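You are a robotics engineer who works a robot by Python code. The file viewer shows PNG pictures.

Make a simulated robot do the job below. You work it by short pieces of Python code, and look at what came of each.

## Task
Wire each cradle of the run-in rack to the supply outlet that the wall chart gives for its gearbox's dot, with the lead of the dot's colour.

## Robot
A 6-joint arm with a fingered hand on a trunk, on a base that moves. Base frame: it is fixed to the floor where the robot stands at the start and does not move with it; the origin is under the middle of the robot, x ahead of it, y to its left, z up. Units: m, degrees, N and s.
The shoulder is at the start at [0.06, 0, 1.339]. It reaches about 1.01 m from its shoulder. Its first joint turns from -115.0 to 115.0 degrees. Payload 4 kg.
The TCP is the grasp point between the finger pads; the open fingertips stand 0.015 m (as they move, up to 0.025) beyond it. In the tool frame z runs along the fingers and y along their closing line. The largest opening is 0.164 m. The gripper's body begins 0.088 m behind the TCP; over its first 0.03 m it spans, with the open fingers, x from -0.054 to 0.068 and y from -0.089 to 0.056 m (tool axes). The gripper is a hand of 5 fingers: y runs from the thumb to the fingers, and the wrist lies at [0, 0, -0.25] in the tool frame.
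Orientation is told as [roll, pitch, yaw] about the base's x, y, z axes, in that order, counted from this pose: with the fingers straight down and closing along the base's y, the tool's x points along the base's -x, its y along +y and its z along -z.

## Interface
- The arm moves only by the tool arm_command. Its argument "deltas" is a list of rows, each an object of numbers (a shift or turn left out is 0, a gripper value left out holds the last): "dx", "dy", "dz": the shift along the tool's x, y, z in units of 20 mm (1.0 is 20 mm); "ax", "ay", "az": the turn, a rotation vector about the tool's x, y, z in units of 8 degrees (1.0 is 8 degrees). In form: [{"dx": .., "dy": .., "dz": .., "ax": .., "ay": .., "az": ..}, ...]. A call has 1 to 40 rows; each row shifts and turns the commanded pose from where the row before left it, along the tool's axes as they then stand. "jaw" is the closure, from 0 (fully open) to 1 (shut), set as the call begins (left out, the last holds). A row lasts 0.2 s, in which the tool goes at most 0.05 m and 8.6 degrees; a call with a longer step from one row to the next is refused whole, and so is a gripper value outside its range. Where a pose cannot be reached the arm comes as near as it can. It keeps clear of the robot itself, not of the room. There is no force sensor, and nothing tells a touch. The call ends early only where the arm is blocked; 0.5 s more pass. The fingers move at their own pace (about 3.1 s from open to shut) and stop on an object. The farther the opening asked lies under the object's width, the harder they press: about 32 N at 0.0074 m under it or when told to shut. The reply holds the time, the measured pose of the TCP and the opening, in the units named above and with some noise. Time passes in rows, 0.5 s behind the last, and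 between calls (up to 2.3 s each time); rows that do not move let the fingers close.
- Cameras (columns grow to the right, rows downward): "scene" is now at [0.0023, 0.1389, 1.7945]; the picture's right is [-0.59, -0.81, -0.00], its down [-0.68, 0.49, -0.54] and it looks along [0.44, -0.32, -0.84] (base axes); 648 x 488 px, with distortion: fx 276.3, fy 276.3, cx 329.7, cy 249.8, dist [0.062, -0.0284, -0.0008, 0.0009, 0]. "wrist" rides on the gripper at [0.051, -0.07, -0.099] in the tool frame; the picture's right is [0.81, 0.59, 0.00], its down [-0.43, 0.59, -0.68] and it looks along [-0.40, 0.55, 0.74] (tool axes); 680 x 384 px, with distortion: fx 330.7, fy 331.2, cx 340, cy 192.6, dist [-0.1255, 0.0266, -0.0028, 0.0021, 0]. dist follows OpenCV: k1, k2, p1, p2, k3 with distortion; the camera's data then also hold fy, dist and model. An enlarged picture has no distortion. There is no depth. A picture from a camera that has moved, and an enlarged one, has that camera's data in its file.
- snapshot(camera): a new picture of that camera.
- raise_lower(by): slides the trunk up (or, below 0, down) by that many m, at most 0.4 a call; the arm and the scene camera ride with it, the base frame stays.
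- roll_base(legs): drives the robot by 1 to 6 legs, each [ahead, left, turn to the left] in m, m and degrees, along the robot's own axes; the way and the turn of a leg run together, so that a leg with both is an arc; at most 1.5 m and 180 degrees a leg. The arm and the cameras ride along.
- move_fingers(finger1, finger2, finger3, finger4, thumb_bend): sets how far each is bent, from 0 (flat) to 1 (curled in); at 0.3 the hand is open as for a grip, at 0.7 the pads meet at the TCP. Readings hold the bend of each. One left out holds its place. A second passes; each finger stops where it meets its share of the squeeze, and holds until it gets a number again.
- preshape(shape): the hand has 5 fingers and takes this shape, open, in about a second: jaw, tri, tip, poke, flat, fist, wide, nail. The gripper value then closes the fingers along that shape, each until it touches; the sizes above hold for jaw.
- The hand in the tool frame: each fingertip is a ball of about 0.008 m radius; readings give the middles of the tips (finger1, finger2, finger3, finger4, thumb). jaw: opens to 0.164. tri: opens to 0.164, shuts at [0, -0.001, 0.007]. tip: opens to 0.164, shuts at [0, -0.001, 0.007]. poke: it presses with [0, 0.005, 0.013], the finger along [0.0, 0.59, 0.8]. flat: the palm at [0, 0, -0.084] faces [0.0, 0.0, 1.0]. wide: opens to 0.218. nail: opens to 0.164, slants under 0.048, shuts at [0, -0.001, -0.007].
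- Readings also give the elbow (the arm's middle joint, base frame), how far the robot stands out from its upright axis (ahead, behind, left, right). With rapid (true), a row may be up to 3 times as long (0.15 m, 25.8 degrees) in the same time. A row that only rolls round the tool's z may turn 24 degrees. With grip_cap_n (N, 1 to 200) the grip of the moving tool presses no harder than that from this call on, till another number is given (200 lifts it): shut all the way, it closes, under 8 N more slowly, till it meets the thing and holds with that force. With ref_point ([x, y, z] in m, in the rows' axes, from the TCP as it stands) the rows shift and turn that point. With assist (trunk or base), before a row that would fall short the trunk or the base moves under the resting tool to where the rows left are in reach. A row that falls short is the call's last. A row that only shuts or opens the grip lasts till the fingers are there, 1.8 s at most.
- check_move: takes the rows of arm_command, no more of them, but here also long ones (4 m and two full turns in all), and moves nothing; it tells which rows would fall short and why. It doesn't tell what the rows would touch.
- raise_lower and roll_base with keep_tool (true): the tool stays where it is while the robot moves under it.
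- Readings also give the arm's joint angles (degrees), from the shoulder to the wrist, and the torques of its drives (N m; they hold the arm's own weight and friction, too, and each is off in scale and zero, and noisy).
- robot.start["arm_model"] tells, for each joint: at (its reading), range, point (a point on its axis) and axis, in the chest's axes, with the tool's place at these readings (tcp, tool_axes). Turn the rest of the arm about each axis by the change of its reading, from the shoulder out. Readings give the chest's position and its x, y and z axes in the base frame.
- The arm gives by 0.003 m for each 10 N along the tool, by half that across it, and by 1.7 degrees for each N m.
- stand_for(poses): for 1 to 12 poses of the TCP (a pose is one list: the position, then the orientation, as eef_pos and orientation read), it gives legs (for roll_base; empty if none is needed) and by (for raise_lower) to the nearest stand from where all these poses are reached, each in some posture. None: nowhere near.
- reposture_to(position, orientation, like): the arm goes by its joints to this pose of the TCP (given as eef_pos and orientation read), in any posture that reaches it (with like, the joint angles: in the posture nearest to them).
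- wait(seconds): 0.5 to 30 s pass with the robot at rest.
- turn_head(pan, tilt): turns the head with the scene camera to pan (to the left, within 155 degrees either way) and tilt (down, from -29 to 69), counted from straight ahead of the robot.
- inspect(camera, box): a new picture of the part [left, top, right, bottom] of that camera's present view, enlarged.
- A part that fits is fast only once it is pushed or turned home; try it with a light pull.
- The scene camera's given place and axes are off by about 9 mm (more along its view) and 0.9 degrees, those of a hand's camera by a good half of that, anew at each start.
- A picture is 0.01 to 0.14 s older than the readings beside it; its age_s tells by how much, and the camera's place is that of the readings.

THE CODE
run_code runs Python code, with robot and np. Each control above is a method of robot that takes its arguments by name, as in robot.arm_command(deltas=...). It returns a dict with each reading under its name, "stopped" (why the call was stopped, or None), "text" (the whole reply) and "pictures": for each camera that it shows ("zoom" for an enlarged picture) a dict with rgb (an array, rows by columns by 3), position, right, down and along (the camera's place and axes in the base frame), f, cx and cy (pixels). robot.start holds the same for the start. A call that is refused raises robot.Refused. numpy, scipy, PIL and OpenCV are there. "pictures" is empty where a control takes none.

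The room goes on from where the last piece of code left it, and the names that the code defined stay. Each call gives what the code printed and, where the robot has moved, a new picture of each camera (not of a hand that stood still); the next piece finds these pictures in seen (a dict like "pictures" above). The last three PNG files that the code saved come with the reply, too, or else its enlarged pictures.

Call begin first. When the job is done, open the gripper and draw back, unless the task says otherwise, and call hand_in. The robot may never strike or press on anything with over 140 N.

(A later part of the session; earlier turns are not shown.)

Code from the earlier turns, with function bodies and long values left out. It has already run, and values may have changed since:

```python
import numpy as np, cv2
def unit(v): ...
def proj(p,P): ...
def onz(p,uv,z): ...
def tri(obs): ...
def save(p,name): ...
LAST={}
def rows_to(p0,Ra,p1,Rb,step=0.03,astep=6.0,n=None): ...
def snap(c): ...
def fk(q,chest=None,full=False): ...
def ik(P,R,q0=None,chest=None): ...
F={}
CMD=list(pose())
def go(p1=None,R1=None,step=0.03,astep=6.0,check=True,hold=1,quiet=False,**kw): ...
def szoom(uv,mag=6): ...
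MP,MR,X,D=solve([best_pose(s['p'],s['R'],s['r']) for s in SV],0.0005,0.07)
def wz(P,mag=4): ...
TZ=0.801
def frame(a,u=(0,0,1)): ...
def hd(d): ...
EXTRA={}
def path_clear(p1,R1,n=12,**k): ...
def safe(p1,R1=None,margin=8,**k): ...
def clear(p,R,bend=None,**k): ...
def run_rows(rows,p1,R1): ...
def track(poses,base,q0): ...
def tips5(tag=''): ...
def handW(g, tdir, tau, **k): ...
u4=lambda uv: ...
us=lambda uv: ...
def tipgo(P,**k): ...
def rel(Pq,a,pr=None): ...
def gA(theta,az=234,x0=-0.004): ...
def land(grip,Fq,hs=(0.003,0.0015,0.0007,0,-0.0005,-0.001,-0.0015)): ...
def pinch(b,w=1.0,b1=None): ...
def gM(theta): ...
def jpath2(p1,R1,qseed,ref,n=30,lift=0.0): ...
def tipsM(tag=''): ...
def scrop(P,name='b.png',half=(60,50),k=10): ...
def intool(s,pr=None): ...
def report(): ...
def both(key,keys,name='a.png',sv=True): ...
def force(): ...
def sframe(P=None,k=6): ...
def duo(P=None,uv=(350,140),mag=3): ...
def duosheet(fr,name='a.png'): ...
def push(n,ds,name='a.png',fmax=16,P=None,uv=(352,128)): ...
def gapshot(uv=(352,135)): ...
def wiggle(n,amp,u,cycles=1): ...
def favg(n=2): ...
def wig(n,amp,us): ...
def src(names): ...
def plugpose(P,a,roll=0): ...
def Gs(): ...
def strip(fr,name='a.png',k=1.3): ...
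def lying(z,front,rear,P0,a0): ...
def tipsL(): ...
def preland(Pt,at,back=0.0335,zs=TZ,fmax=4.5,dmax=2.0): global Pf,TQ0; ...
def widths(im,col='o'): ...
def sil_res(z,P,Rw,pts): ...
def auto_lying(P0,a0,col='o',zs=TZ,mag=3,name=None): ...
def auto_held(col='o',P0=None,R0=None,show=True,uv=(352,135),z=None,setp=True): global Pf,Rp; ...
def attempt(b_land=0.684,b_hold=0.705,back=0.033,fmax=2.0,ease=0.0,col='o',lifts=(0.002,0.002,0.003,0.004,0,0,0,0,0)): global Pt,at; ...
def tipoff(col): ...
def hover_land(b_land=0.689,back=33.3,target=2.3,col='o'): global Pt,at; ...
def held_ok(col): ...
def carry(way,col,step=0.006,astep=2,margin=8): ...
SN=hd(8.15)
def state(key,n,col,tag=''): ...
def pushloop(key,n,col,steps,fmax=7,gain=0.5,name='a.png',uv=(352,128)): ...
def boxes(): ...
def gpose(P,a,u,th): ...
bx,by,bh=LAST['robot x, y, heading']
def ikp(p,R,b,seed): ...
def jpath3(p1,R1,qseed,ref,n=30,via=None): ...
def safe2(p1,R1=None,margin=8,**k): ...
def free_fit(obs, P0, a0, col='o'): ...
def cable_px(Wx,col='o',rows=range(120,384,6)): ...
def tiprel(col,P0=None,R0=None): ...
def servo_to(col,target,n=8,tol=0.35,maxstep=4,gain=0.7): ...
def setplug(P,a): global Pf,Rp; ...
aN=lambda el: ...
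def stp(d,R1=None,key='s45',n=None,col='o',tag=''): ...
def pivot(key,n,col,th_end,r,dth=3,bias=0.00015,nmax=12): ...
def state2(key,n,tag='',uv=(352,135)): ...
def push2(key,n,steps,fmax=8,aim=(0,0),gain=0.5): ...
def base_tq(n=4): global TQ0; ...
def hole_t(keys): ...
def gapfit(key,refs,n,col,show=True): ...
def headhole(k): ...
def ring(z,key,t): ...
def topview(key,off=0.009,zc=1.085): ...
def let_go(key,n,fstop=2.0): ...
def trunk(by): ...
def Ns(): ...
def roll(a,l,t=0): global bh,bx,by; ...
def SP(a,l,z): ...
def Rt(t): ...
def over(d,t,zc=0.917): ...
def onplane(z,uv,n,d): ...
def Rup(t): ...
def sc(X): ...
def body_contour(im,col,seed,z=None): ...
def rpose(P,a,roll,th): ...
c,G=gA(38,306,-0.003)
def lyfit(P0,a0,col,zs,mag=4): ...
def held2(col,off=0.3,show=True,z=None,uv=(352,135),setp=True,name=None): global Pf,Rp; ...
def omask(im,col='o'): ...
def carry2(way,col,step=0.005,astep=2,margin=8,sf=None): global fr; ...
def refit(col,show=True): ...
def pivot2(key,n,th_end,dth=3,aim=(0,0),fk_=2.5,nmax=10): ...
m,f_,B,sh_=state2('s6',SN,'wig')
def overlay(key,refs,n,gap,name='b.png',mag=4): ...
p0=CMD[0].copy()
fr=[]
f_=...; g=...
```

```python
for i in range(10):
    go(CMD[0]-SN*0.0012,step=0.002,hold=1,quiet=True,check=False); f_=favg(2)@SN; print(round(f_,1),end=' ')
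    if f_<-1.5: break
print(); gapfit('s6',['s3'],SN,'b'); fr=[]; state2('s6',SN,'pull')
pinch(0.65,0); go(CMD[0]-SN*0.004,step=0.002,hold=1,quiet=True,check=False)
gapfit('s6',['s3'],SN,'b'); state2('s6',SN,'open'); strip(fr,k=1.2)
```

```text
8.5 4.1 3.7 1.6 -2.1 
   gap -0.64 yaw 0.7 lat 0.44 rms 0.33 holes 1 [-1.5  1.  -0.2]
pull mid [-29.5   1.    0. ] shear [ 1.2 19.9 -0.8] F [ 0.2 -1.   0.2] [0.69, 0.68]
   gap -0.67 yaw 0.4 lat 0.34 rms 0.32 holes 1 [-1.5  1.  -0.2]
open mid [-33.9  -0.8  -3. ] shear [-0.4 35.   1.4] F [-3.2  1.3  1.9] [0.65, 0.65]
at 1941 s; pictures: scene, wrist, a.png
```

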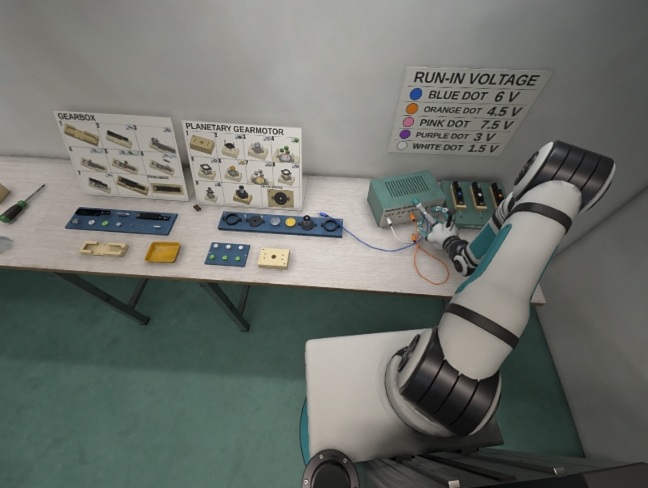

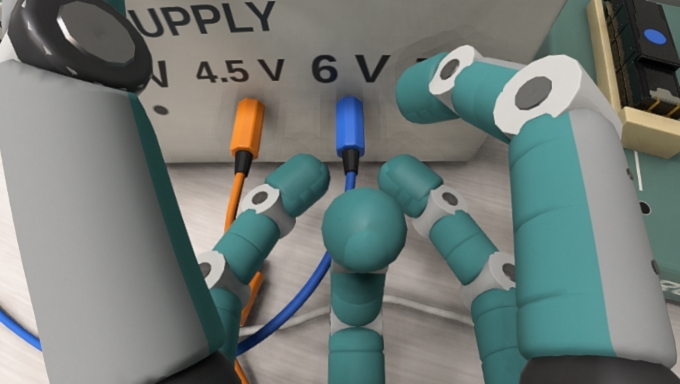

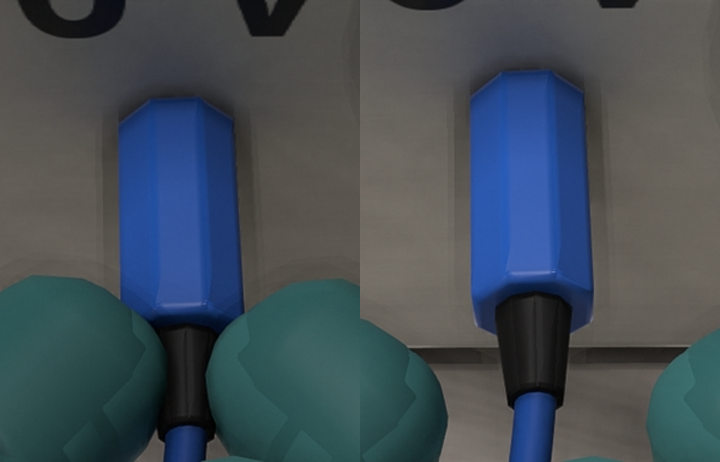

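```python
print(EXTRA)
safe(CMD[0]+[0,0,0.02]-SN*0.006,step=0.004,hold=1,margin=3)
safe(CMD[0]+[0,0,0.04]-SN*0.02,step=0.01,hold=1,margin=5)
R=gpose([0,0,0],SN,[0,0,1],60)[1]; cam=F['s6']-SN*0.009; cam[2]=1.085; p=cam-R@MP
print(ikp(p,R,(bx,by,bh,0),LAST['joint angles']),path_clear(p,R,n=25))
print(robot.check_move(deltas=rows_to(CMD[0],CMD[1],p,R,step=0.02,astep=4))['text'][:300])
```

```text
{'o_s': (array([ 0.6598, -0.2086,  0.854 ]), array([ 0.6271, -0.2132,  0.854 ]), 0.007), 'w_s': (array([ 0.6435, -0.12  ,  0.854 ]), array([ 0.6039, -0.126 ,  0.854 ]), 0.007)}
t 1942.1 err mm [-1.6  2.5 -2.2] deg [ 0.25  1.13 -0.45] q [41.0, 56.6, 0.0, 114.4, -51.7, -64.3, 152.0] chest [0.0162, -0.0203, 1.1973]
t 1943.6 err mm [ 1.   0.6 -2.8] deg [ 0.25  1.13 -0.45] q [43.0, 49.7, 0.0, 119.8, -54.3, -63.7, 153.6] chest [0.0162, -0.0203, 1.1973]
([28, 32, 0, 118, -60, -14, 172], 13.4) (39.1, 'supply', 'f4.3.00')
would fall short: row 6, 7, 8, 9, 10, 11 (row 6: joint 6 at its end (1 is at the shoulder); short by 0.005 m and 3.0 degrees; another posture of the arm reaches the last pose; with assist the robot looks for a place from which the rows are in reach)
fingertips at the last pose, as now bent (base fra
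at 1944 s; pictures: scene, wrist
```

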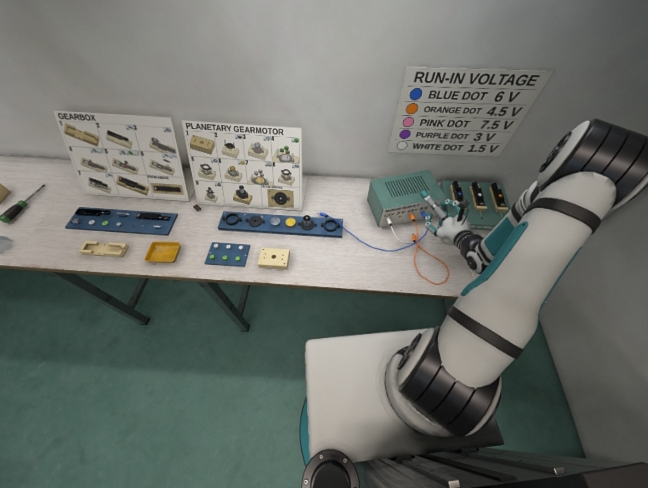

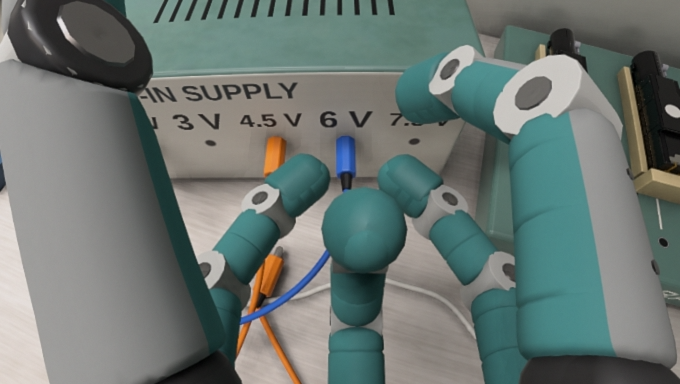

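```python
EXTRA['b_s']=(F['s6']-SN*0.003,F['s6']-SN*0.036,0.007)
def topview2(key,h,th=55,off=0.009,zc=1.085,test=False):
    R=gpose([0,0,0],hd(h),[0,0,1],th)[1]; cam=F[key]-SN*off; cam[2]=zc; p=cam-R@MP
    if test: print(h,ikp(p,R,(bx,by,bh,0),LAST['joint angles']),path_clear(p,R,n=25),robot.check_move(deltas=rows_to(CMD[0],CMD[1],p,R,step=0.02,astep=4))['text'][:60]); return
    safe(p,R,step=0.02,astep=4,hold=2,quiet=True); go(hold=2,quiet=True); go(hold=2,quiet=True)
    z=wz(F[key]-SN*0.006,6); return cv2.resize(z['rgb'][92:292,240:440],None,fx=3.5,fy=3.5,interpolation=cv2.INTER_CUBIC)
for h in (-15,-22,-30,-40): topview2('s6',h,test=True)
```

```text
-15 ([24, 32, 0, 116, -35, -5, 172], 2.9) (27.9, 'supply', 'f4.3.00') would fall short: row 9, 11 (row 9: joint 6 at its end (1 is
-22 ([23, 32, 0, 115, -15, -2, 158], 0.0) (26.9, 'supply', 'f4.3.00') every row is in reach
fingertips at the last pose, as now be
-30 ([20, 32, 0, 115, 81, -6, 72], 0.0) (25.8, 'supply', 'f4.3.00') every row is in reach
fingertips at the last pose, as now be
-40 ([17, 32, 0, 113, 96, -13, 67], 0.0) (24.5, 'supply', 'f4.3.00') every row is in reach
fingertips at the last pose, as now be
at 1944 s; pictures: scene, wrist
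```

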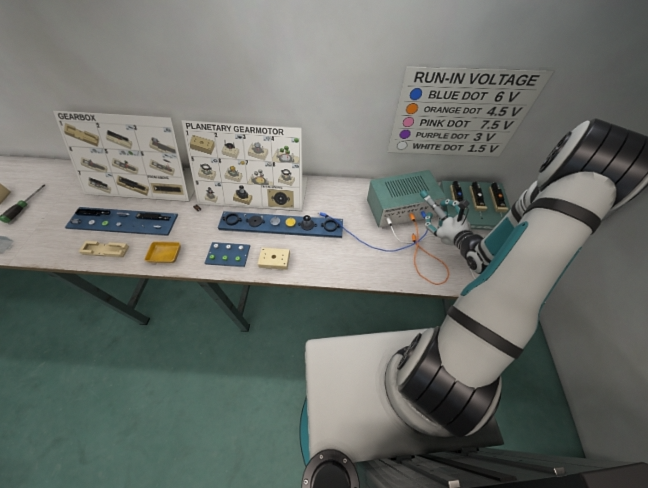

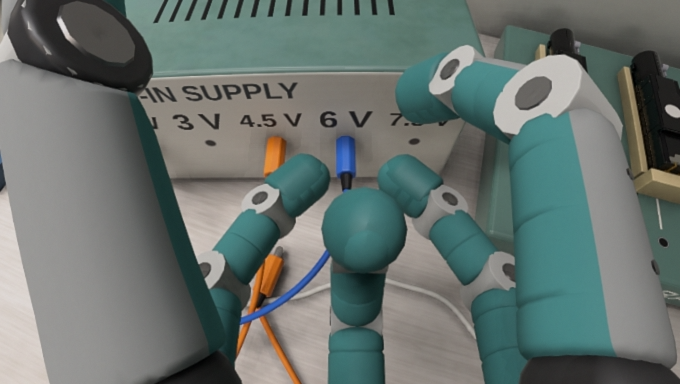

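```python
def swing(qT,qs=None,ns=(25,16,21,18,29,23,14,27)):
    # in-plane joint swing from the present pose (first put exactly in the arm's plane) to qT (q1 is kept)
    q0,_=ik(CMD[0],CMD[1])
    if abs(q0[4])>0.5:
        q0[4]=0; safe2(*fk(q0),step=0.02,astep=4,hold=1,quiet=True); q0,_=ik(CMD[0],CMD[1],q0)
    q1=np.array(qT,float); q1[0]=q0[0]; q1[2]=0; q1[4]=0; p1,R1=fk(q1)
    for n in ns:
        rows,Ps=jpath3(p1,R1,q1,c,n=n)
        if robot.check_move(deltas=rows)['text'].startswith('every row'): run_rows(rows,p1,R1); return
    raise RuntimeError('no swing')
p,R=gpose([0.60,-0.22,0.99],hd(-20),[0,0,1],25); print(ikp(p,R,(bx,by,bh,0),LAST['joint angles']))
safe(p,R,step=0.02,astep=4)
p,R=gpose([0.62,-0.23,1.0],hd(-20),[0,0,1],72); qT,e=ik(p,R,np.array([22,30,0,110,0,20,148.])); print(qT,e)
swing(qT)
save(topview2('s6',-22,70),'a.png'); print(LAST['joint angles'])
```

```text
([22, 29, 0, 139, -2, -53, 144], 0.0)
t 1945.8 err mm [ 0.3  2.  -1.7] deg [ 0.54  1.2  -0.03] q [21.5, 28.1, 0.0, 138.3, -1.5, -50.1, 144.5] chest [0.0151, -0.0199, 1.1977]
[ 21.6  26.    0.  107.9   1.1  28.1 141.7] 0.0
[ 21.9  29.    0.  138.5  -0.  -52.5 144.6] [ 21.9  26.    0.  107.9   0.   28.1 141.7] (85.1, 'supply', 'f4.3.00')
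[21.6, 26.2, 0.0, 107.3, -0.5, 29.4, 142.3] [-0.1  0.8 -1.2] [ 0.3  0.9 -0. ]
[22.5, 30.4, 0.0, 109.0, -0.1, 21.8, 143.9]
at 1954 s; pictures: scene, wrist, a.png
```

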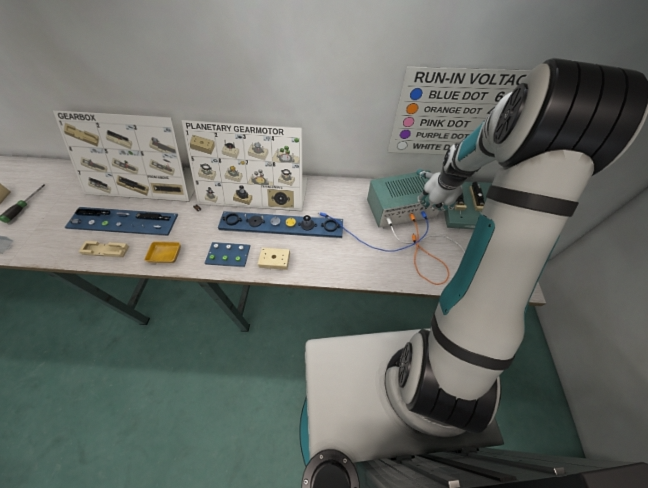

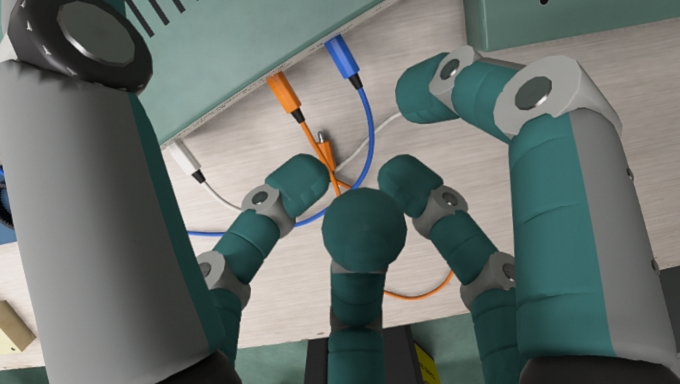

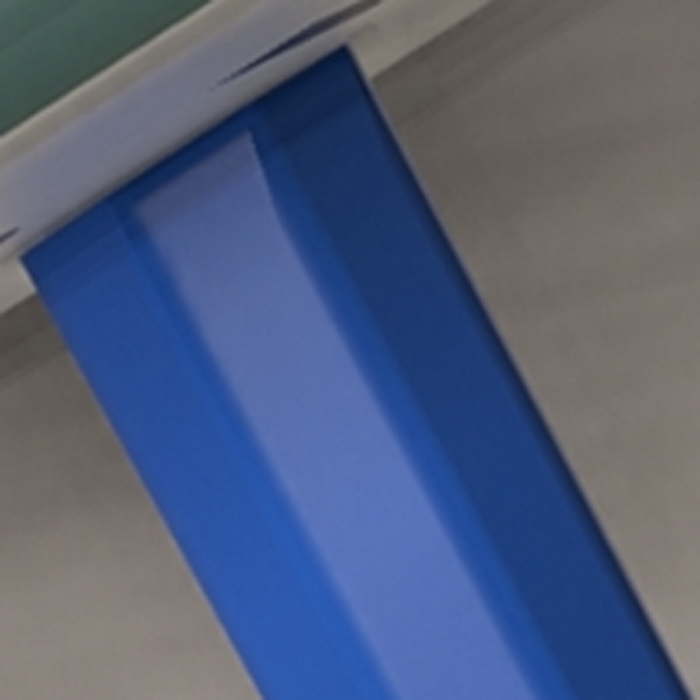

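```python
S=snap('scene'); s=szoom(proj(S,np.array([0.69,0.08,0.81])),5); save(cv2.resize(s['rgb'],None,fx=2,fy=2,interpolation=cv2.INTER_CUBIC),'b.png')
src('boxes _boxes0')
p,R=gpose([0.63,0.06,1.02],hd(5),[0,0,1],72); print(ikp(p,R,(bx,by,bh,0),LAST['joint angles']))
safe(p,R,step=0.025,astep=4,hold=3); go(hold=2,quiet=True); go(hold=2,quiet=True)
zA1=wz(np.array([0.70,0.08,0.81]),2.2); save(cv2.resize(zA1['rgb'],None,fx=2,fy=2,interpolation=cv2.INTER_CUBIC),'a.png')
```

```text
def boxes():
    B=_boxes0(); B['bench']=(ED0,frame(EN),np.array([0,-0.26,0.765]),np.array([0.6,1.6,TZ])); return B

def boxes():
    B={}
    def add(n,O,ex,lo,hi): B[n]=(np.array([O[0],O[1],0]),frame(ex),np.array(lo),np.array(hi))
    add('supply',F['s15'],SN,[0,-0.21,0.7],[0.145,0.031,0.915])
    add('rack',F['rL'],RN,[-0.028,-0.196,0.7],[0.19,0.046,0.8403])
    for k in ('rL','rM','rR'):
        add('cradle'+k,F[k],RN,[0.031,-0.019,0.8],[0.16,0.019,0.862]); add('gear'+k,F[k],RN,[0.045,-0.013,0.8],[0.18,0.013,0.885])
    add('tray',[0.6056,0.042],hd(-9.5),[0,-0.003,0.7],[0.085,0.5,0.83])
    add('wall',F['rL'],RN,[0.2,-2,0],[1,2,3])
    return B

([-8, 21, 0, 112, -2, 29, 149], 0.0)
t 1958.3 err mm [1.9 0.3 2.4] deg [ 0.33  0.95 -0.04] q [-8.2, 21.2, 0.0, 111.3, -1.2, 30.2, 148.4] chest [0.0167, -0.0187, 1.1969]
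at 1960 s; pictures: scene, wrist, b.png, a.png
```

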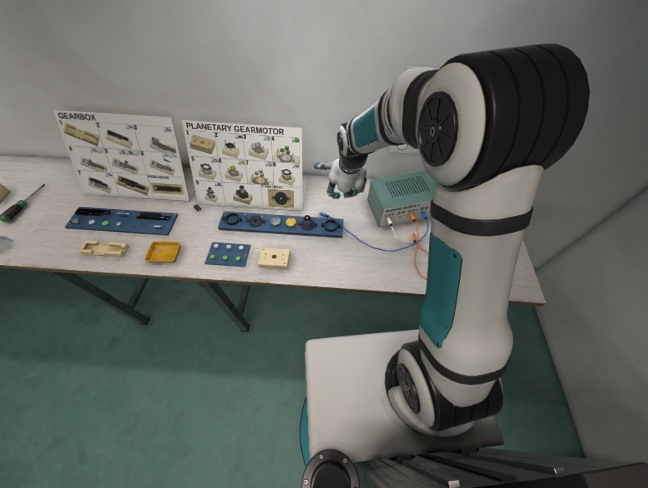

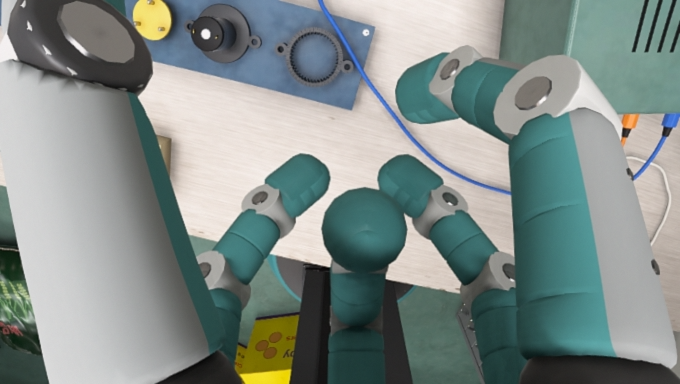

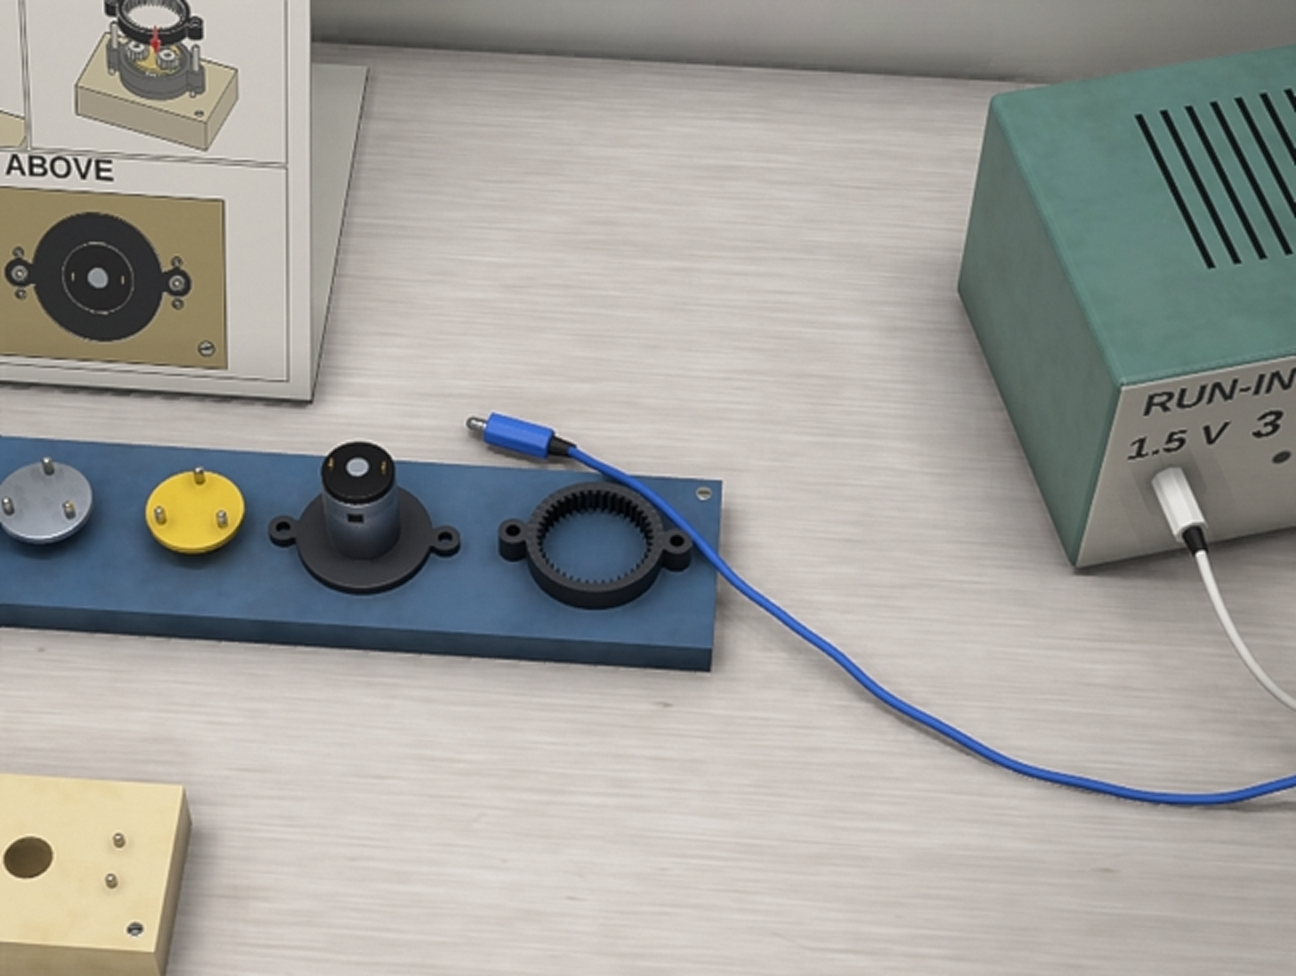

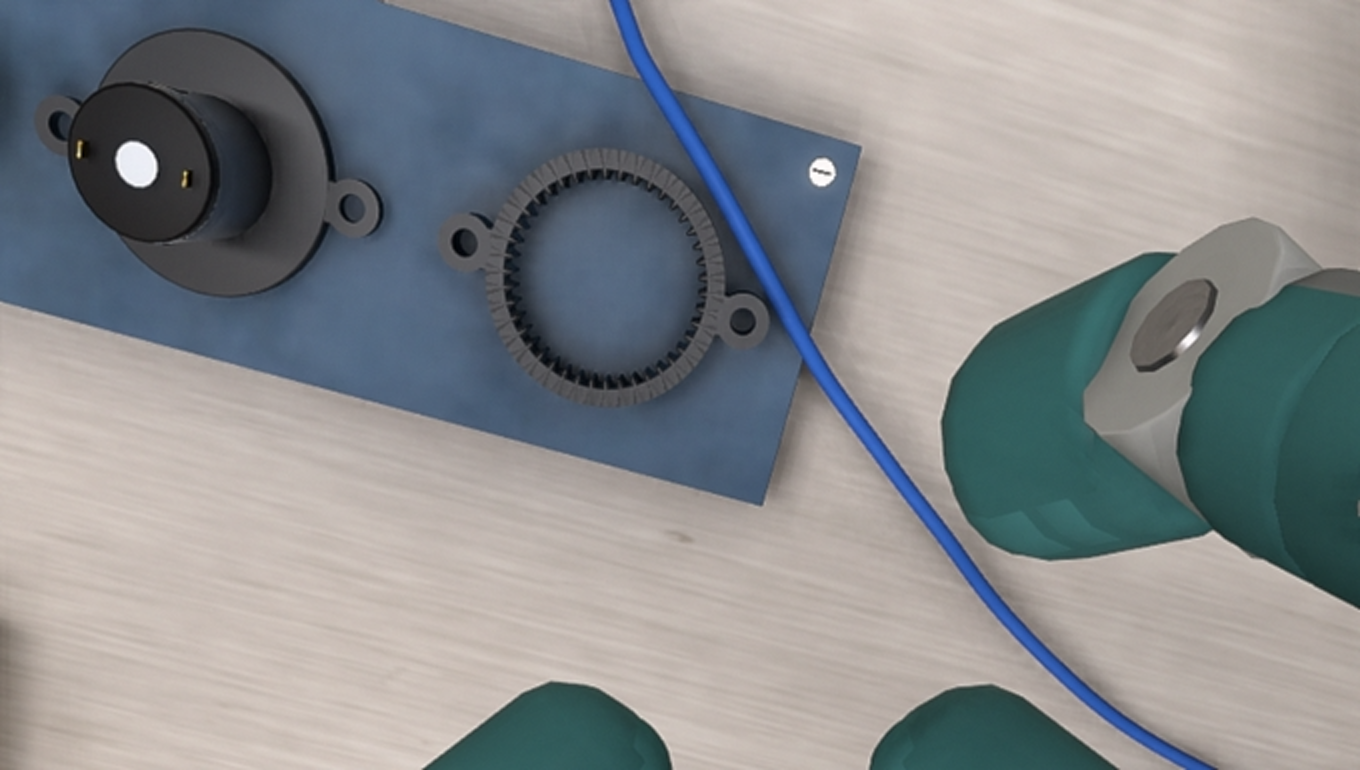

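```python
def s2(z,x,y): return np.array([(x+.5)/2-.5,(y+.5)/2-.5])
for n_,xy in dict(plac_front=(312,402),plac_back=(367,67),tray_fr=(711,671),nose=(470,424),tail=(575,453),wall1=(400,45),wall2=(950,80)).items(): print(n_,onz(s,s2(s,*xy),TZ if n_ not in('nose','tail') else TZ+0.007).round(4))
for n_,a_,b_ in (('tray_br',(722,481),(860,147)),('tray_fr_top',(712,650),(763,505)),('screw',(703,492),(822,171)),('motor',(357,466),(137,163)),('ear',(676,540),(742,320))):
    print(n_,tri([(s,s2(s,*a_)),(zA1,s2(zA1,*b_))]))
S=snap('scene'); print(proj(S,np.array([0.76,0.19,0.801])))
```

```text
plac_front [0.7502 0.2093 0.801 ]
plac_back [0.9361 0.18   0.801 ]
tray_fr [0.6084 0.0648 0.801 ]
nose [0.7281 0.1474 0.808 ]
tail [0.7103 0.1075 0.808 ]
wall1 [0.9485 0.1652 0.801 ]
wall2 [ 0.9077 -0.0707  0.801 ]
tray_br (array([0.6947, 0.0457, 0.8045]), array([0.0058, 0.0058]))
tray_fr_top (array([0.6135, 0.0586, 0.8071]), array([0.0055, 0.0055]))
screw (array([0.6892, 0.0537, 0.8052]), array([0.0059, 0.0059]))
motor (array([0.6775, 0.1889, 0.8476]), array([0.0022, 0.0022]))
ear (array([0.6571, 0.0683, 0.818 ]), array([0.0053, 0.0053]))
[307.1981 208.792 ]
at 1960 s; pictures: none, as the robot has not moved
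```

```python
_boxes1=boxes
def boxes():
    B=_boxes1(); B['placard']=(np.array([0.742,0.195,0]),frame(hd(-9.5)),np.array([0,-0.005,0.7]),np.array([0.21,0.5,1.15])); return B
obsA=[]
for Pq,h,th in (([0.675,0.075,0.95],20,68),([0.685,0.045,0.93],45,62)):
    p,R=gpose(Pq,hd(h),[0,0,1],th); print(ikp(p,R,(bx,by,bh,0),LAST['joint angles']),path_clear(p,R,n=20))
    safe(p,R,step=0.015,astep=3,hold=3,margin=15); go(hold=2,quiet=True); go(hold=2,quiet=True)
    obsA.append(wz(np.array([0.705,0.10,0.81]),2.5))
save(cv2.resize(obsA[0]['rgb'],None,fx=2,fy=2,interpolation=cv2.INTER_CUBIC),'a.png'); save(cv2.resize(obsA[1]['rgb'],None,fx=2,fy=2,interpolation=cv2.INTER_CUBIC),'b.png')
```

```text
([-6, 33, 0, 107, 15, 19, 117], 0.0) (17.8, 'placard', 'th.3.00')
t 1961.5 err mm [0.1 0.5 1.1] deg [0.2  1.11 0.03] q [-6.5, 33.1, 0.0, 105.9, 14.8, 21.0, 118.0] chest [0.017, -0.0187, 1.1969]
([2, 38, 0, 104, 50, 27, 54], 0.0) (17.8, 'placard', 'th.3.00')
t 1965.4 err mm [ 1.7  0.7 -0.3] deg [ 0.43  0.95 -0.22] q [2.5, 37.9, 0.0, 103.4, 48.1, 28.1, 56.2] chest [0.0172, -0.019, 1.1969]
at 1967 s; pictures: scene, wrist, a.png, b.png
```

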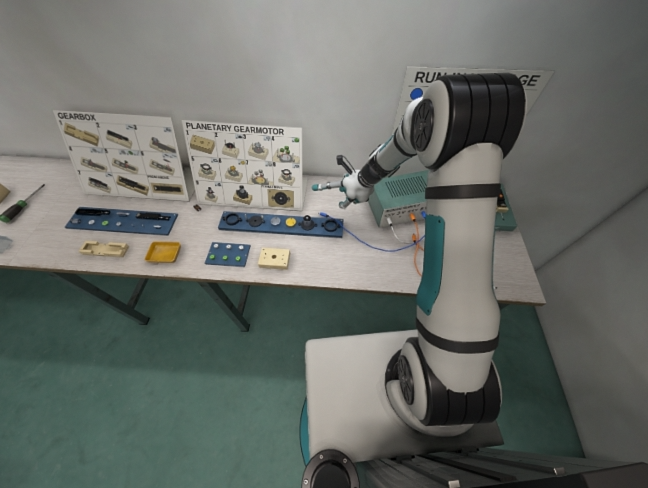

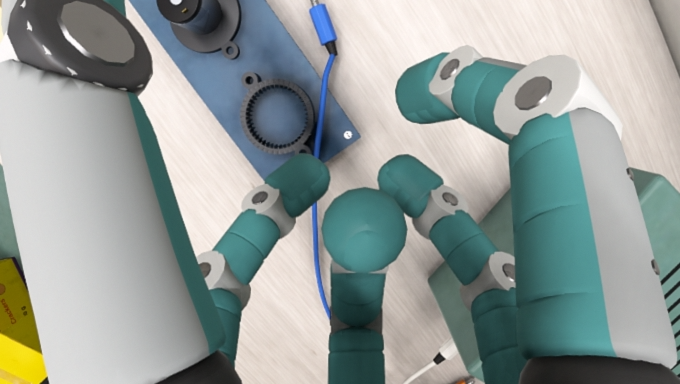

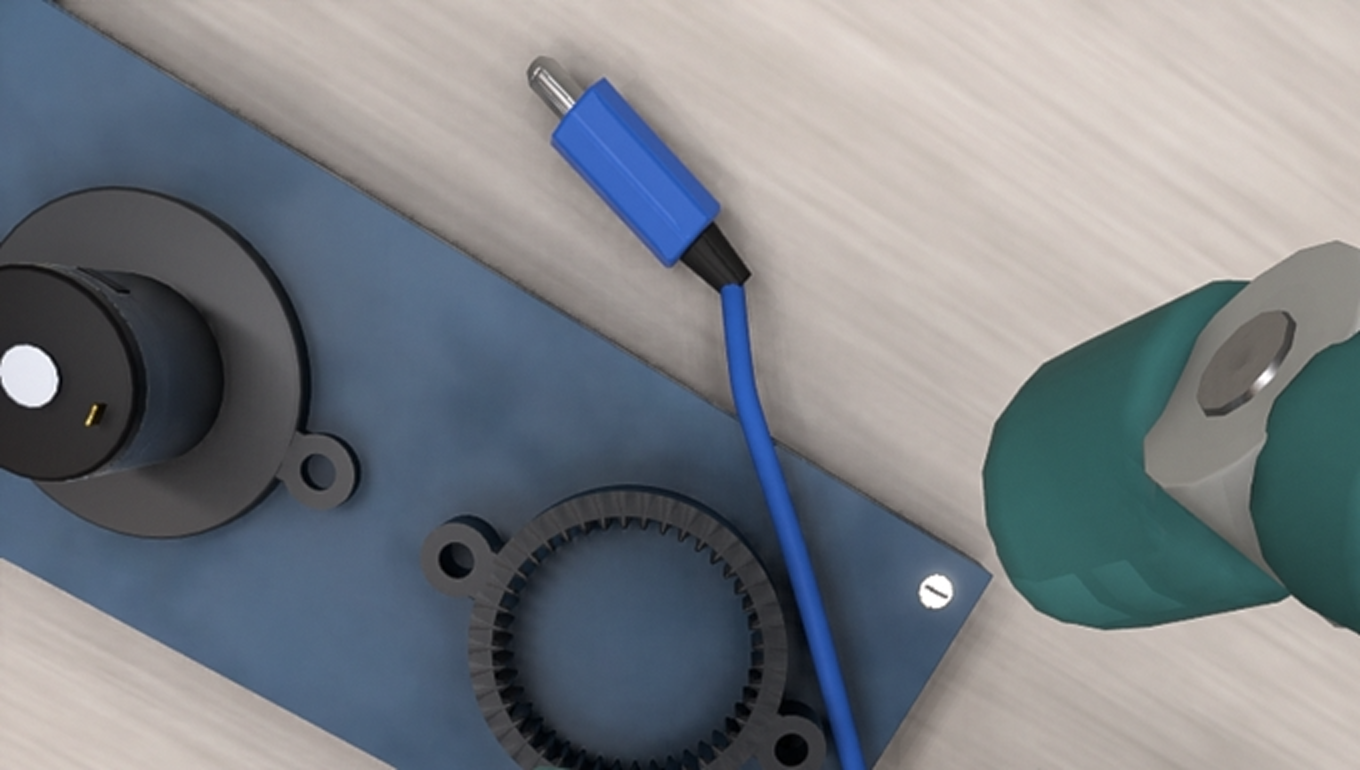

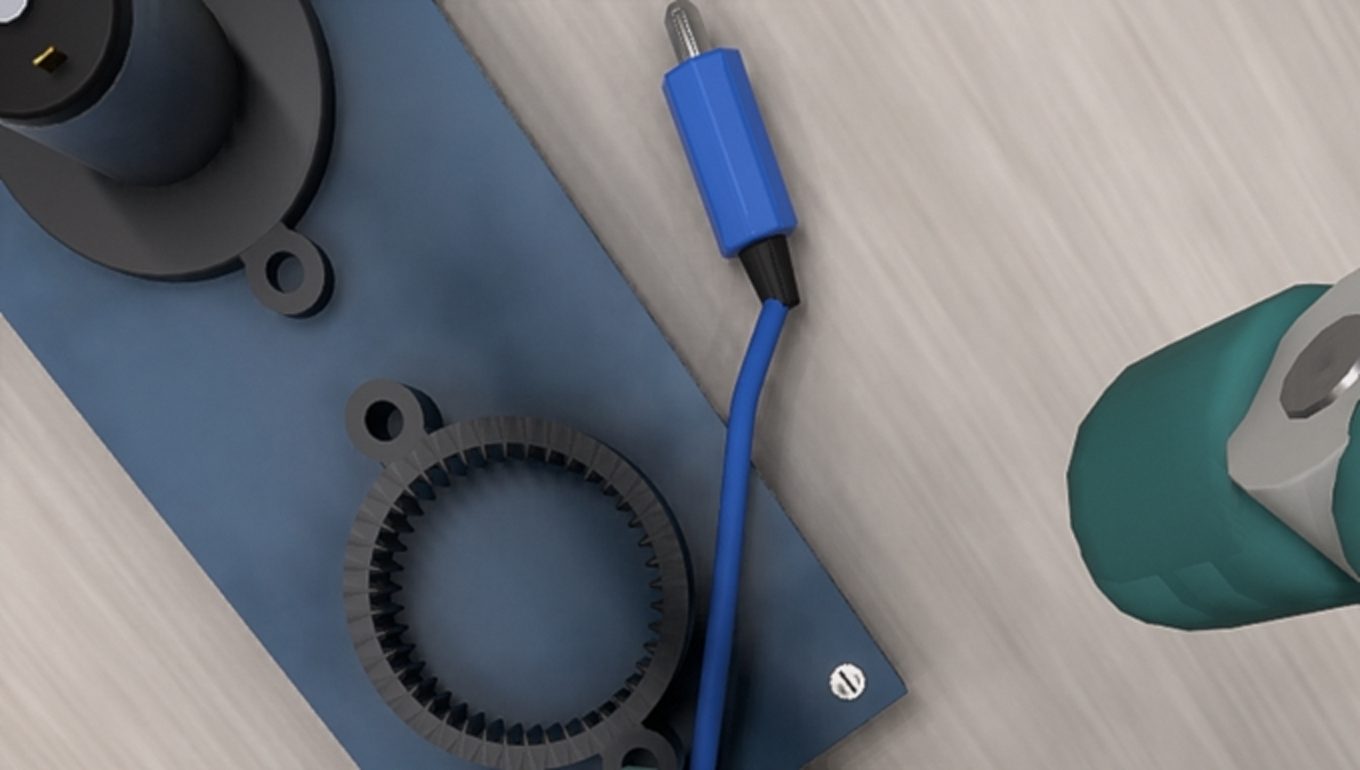

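```python
za,zb=obsA
pts_={'pin':((535,62),(678,6)),'tail':((735,284),(783,303)),'screw':((936,592),(847,681)),'corner':((992,576),(907,691)),'ear':((457,559),(384,420)),'mear':((317,467),(285,271)),'motorpin':((94,414),(50,59)),'cab1':((745,400),(745,400))}
TP={}
for k_,(a_,b_) in pts_.items():
    X,e=tri([(za,s2(za,*a_)),(zb,s2(zb,*b_))]); TP[k_]=X; print(k_,X.round(4),(e*1000).round(1))
a0=unit(TP['pin']-TP['tail']); 
print('edge pts',onz(za,s2(za,45,0),TP['corner'][2]).round(4),onz(za,s2(za,740,415),TP['corner'][2]).round(4))
print('ring',onz(za,s2(za,628,648),TP['ear'][2]).round(4),onz(za,s2(za,786,648),TP['ear'][2]).round(4))
print('motor',onz(za,s2(za,30,375),TP['motorpin'][2]-0.002).round(4))
a0[2]=0; a0=unit(a0); PA,aA=auto_lying(TP['tail']+a0*0.036,a0,'b')
```

```text
pin [0.7401 0.1383 0.806 ] [0.3 0.3]
tail [0.7213 0.0975 0.8112] [0.6 0.6]
screw [0.689  0.0507 0.8269] [0.5 0.5]
corner [0.6944 0.0431 0.8264] [0.5 0.5]
ear [0.6677 0.1249 0.8307] [0.6 0.6]
mear [0.6713 0.1522 0.8181] [0.4 0.4]
motorpin [0.6743 0.1734 0.8592] [0.7 0.7]
cab1 [0.7063 0.09   0.8319] [1. 1.]
edge pts [0.7209 0.2035 0.8264] [0.7029 0.0903 0.8264]
ring [0.6632 0.0949 0.8307] [0.6721 0.0708 0.8307]
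motor [0.6752 0.1837 0.8572]
lying [0.7366 0.13   0.8074] head 65.6 rms 0.69 279
at 1967 s; pictures: 3847_zoom.png
```

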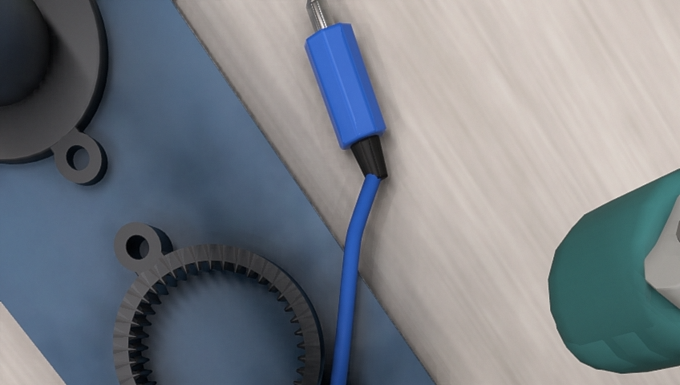

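```python
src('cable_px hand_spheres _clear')
obsC=[]
for Pq,h,th in (([0.585,0.015,0.92],48,62),([0.645,-0.045,0.965],48,62)):
    p,R=gpose(Pq,hd(h),[0,0,1],th); print(ikp(p,R,(bx,by,bh,0),LAST['joint angles']),path_clear(p,R,n=20))
    safe(p,R,step=0.015,astep=3,hold=3,margin=12); go(hold=2,quiet=True); go(hold=2,quiet=True)
    obsC.append(wz(np.array([0.645,0.04,0.815]),2.2))
save(cv2.resize(obsC[0]['rgb'],None,fx=2,fy=2,interpolation=cv2.INTER_CUBIC),'a.png'); save(cv2.resize(obsC[1]['rgb'],None,fx=2,fy=2,interpolation=cv2.INTER_CUBIC),'b.png')
```

```text
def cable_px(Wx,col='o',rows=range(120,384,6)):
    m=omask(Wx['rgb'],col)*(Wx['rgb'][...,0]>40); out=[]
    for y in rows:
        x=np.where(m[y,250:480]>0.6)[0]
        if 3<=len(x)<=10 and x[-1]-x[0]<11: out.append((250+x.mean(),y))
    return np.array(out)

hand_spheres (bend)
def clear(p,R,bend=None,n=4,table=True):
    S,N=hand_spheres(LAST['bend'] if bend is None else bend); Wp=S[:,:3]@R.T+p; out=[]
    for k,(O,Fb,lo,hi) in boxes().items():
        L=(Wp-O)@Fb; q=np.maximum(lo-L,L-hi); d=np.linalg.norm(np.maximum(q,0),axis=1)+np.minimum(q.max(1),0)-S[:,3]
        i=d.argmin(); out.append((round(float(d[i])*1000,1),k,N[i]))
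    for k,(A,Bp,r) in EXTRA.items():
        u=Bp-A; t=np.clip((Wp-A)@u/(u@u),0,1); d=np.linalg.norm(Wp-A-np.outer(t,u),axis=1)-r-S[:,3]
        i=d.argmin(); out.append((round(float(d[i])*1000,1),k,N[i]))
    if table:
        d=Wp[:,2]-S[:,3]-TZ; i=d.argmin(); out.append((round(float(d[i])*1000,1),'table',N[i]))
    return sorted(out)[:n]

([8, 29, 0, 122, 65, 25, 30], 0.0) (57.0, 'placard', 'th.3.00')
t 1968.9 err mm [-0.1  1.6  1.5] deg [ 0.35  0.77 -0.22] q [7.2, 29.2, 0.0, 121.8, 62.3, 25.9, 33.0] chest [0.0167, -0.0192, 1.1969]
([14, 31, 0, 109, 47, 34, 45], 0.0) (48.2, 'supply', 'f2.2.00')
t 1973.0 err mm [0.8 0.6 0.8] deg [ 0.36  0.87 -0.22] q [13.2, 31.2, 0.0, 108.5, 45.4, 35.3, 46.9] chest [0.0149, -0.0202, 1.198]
at 1974 s; pictures: scene, wrist, a.png, b.png
```

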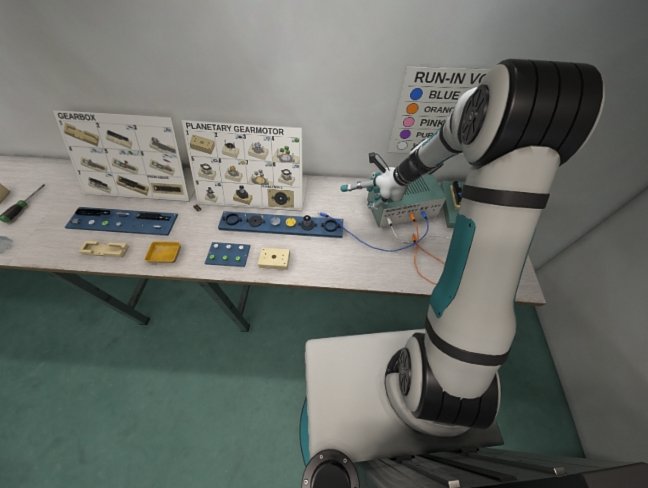

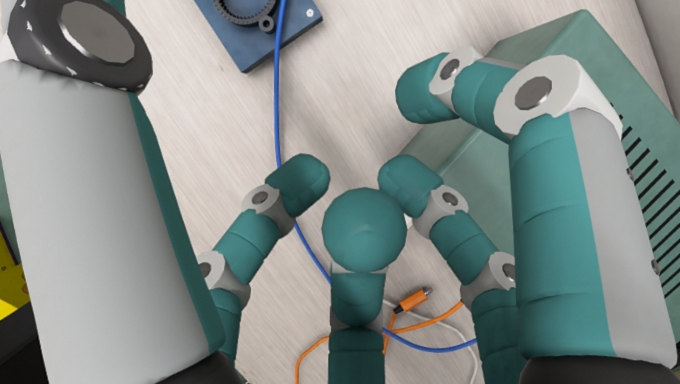

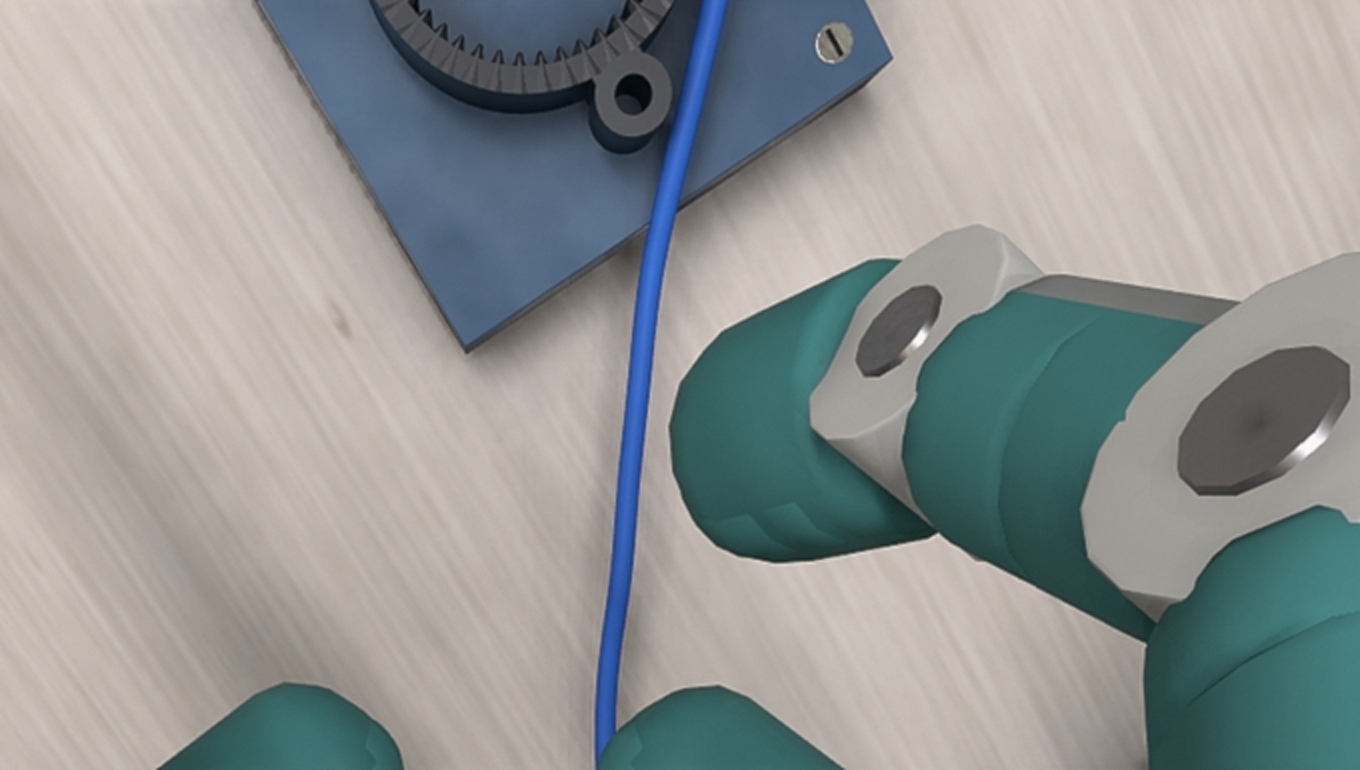

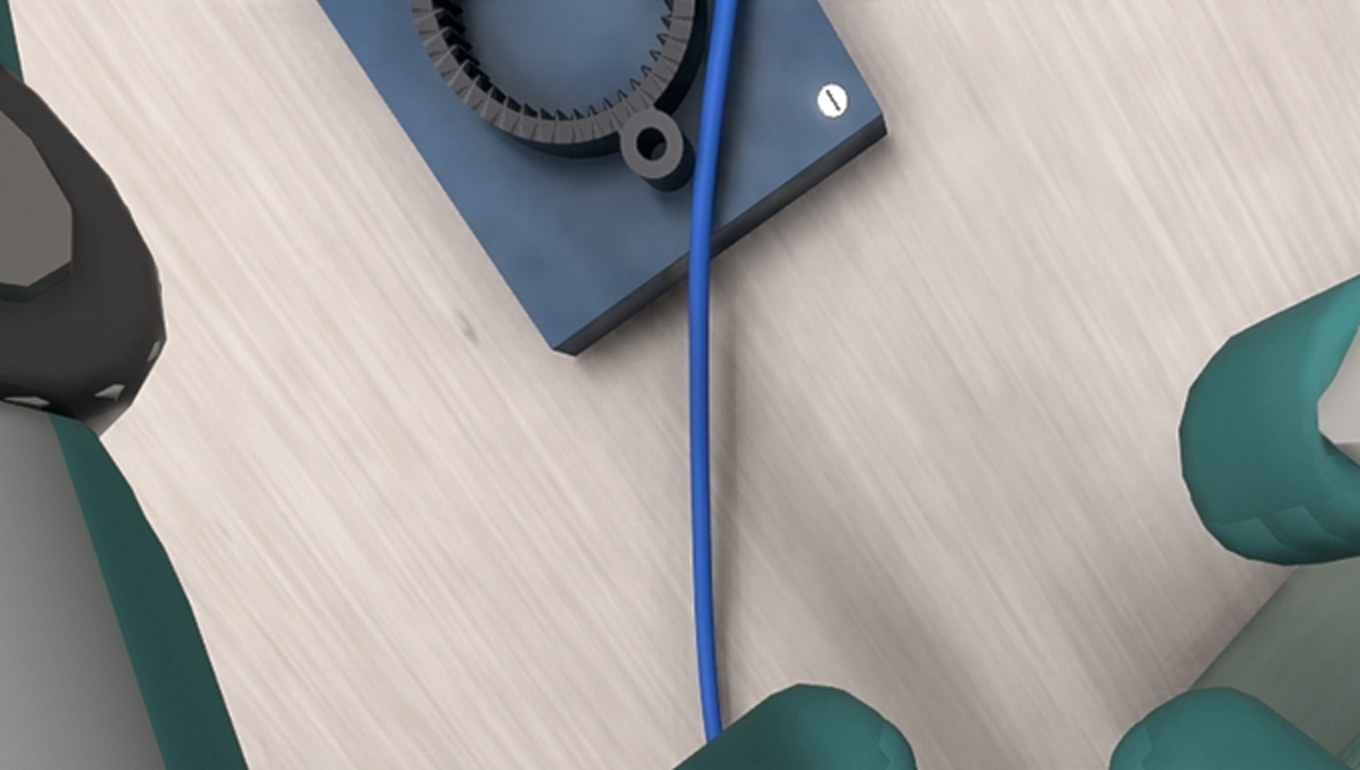

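```python
za,zb=obsC
for k_,(a_,b_) in {'screw':((834,43),(832,100)),'corner_b':((892,58),(883,116)),'corner_f':((467,349),(554,349)),'ear':((633,93),(651,145)),'knot':((340,320),(468,331))}.items():
    X,e=tri([(za,s2(za,*a_)),(zb,s2(zb,*b_))]); TP[k_]=X; print(k_,X.round(4),(e*1000).round(1))
def cline(z,col='b'):
    f=cv2.GaussianBlur(z['rgb'],(3,3),0).astype(float); m=((f[...,2]-f[...,1])/(f[...,2]+12)>0.36) if col=='b' else omask(z['rgb'],col)>0.5
    out=[]
    for y in range(m.shape[0]):
        x=np.where(m[y])[0]
        if 4<=len(x)<=22 and x[-1]-x[0]<24: out.append((x.mean(),y))
    return np.array(out)
La,Lb=cline(za),cline(zb); print(len(La),len(Lb)); CB=[]
for uv in La[::24]:
    best=None
    for zz in np.arange(0.795,0.845,0.0002):
        X=onz(za,uv,zz); u=proj(zb,X)
        if not (Lb[0,1]<=u[1]<=Lb[-1,1]): continue
        d=abs(u[0]-np.interp(u[1],Lb[:,1],Lb[:,0]))
        if best is None or d<best[0]: best=(d,X)
    if best: CB.append(best[1]); print(best[1].round(4),round(best[0],1))
```

```text
screw [0.688  0.0498 0.8179] [0.3 0.3]
corner_b [0.6938 0.0418 0.8168] [0.6 0.6]
corner_f [0.615  0.0547 0.8159] [0.1 0.1]
ear [0.6568 0.0641 0.8295] [0.5 0.5]
knot [0.6019 0.0739 0.8009] [0.7 0.7]
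374 368
[0.6755 0.0666 0.8248] 0.1
[0.6704 0.0627 0.824 ] 0.1
[0.6652 0.0586 0.8238] 0.0
[0.6596 0.0547 0.823 ] 0.0
[0.6544 0.0506 0.821 ] 0.1
[0.649  0.0464 0.8182] 0.0
[0.6436 0.0417 0.817 ] 0.1
[0.6383 0.0365 0.817 ] 0.0
[0.6329 0.0311 0.816 ] 0.0
[0.6274 0.0256 0.8154] 0.1
[0.6218 0.02   0.8144] 0.1
[0.6161 0.0142 0.8138] 0.1
[0.6103 0.0081 0.813 ] 0.1
[0.6041 0.0021 0.8112] 0.1
[ 0.5977 -0.0043  0.8088] 0.0
[ 0.5914 -0.011   0.8074] 0.0
at 1974 s; pictures: none, as the robot has not moved
```

```python
_boxes2=boxes
def boxes():
    B=_boxes2(); O=np.array([0.615,0.0547,0]); Fb=frame(hd(-9.5))
    B['tray']=(O,Fb,np.array([0,0,0.7]),np.array([0.081,0.5,0.8175])); B['ring']=(O,Fb,np.array([0.012,0.008,0.7]),np.array([0.069,0.09,0.832])); B['motor']=(O,Fb,np.array([0.012,0.1,0.7]),np.array([0.069,0.5,0.865]))
    return B
Pc0=np.array([0.617,0.0152,0.8135])
WP=[(Pc0+[0,0,0.03],45.5,62),(Pc0,45.5,62),([0.632,0.003,0.835],48,62),([0.665,-0.008,0.85],50,68),([0.70,-0.005,0.86],45,75),([0.705,-0.015,0.93],45,75),([0.695,-0.02,1.02],45,75),([0.55,-0.05,1.02],60,85),([0.42,-0.14,1.02],90,90),([0.29,-0.2,1.0],120,90),([0.28,-0.2,0.80],120,90)]
ps=[gpose(P_,hd(h),[0,0,1],th) for P_,h,th in WP]
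for w,t in zip(ps,track(ps,(bx,by,bh,0),LAST['joint angles'])): print(t,clear(*w,n=3,table=False))
```

```text
([6, 43, 0, 114, 79, 22, 18], 0.0) [(31.8, 'tray', 'f4.3.00'), (33.1, 'bench', 'f2.3.00'), (36.1, 'ring', 'f4.3.00')]
([6, 47, 0, 112, 85, 22, 11], 0.0) [(3.1, 'bench', 'f2.3.00'), (21.5, 'tray', 'f1.3.00'), (27.5, 'ring', 'f1.3.00')]
([8, 46, 0, 110, 72, 24, 21], 0.0) [(18.7, 'supply', 'f2.0.00'), (24.6, 'bench', 'f2.3.00'), (35.9, 'tray', 'f4.3.00')]
([7, 47, 0, 101, 44, 27, 48], 0.0) [(8.2, 'supply', 'f2.0.50'), (39.9, 'bench', 'f2.3.00'), (48.4, 'tray', 'f4.3.00')]
([3, 50, 0, 91, 22, 31, 78], 0.0) [(12.0, 'supply', 'f2.0.75'), (44.8, 'motor', 'th.3.00'), (45.3, 'ring', 'f4.3.00')]
([4, 43, 0, 91, 19, 38, 81], 0.0) [(35.1, 'supply', 'f2.2.00'), (89.9, 'placard', 'th.3.00'), (104.2, 'ring', 'f4.3.00')]
([5, 33, 0, 92, 16, 46, 84], 0.0) [(97.3, 'placard', 'th.3.00'), (105.7, 'supply', 'f2.3.00'), (148.9, 'wall', 'f1.1.00')]
([6, 18, 0, 115, 6, 45, 74], 0.0) [(127.7, 'supply', 'f1.3.00'), (167.5, 'w_s', 'f2.3.00'), (200.7, 'placard', 'cam')]
([19, 4, 0, 134, 0, 43, 35], 0.0) [(210.8, 'bench', 'f1.3.00'), (218.0, 'w_s', 'f1.3.00'), (222.4, 'supply', 'f1.2.50')]
([40, -5, 0, 147, 0, 39, -16], 1.69) [(193.9, 'bench', 'f2.3.00'), (317.2, 'w_s', 'f2.2.00'), (331.9, 'o_s', 'f2.2.00')]
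([41, 36, 0, 145, -8, -1, -9], 0.0) [(26.0, 'bench', 'f2.2.00'), (267.2, 'w_s', 'f2.1.00'), (284.9, 'o_s', 'f2.1.00')]
at 1974 s; pictures: none, as the robot has not moved
```

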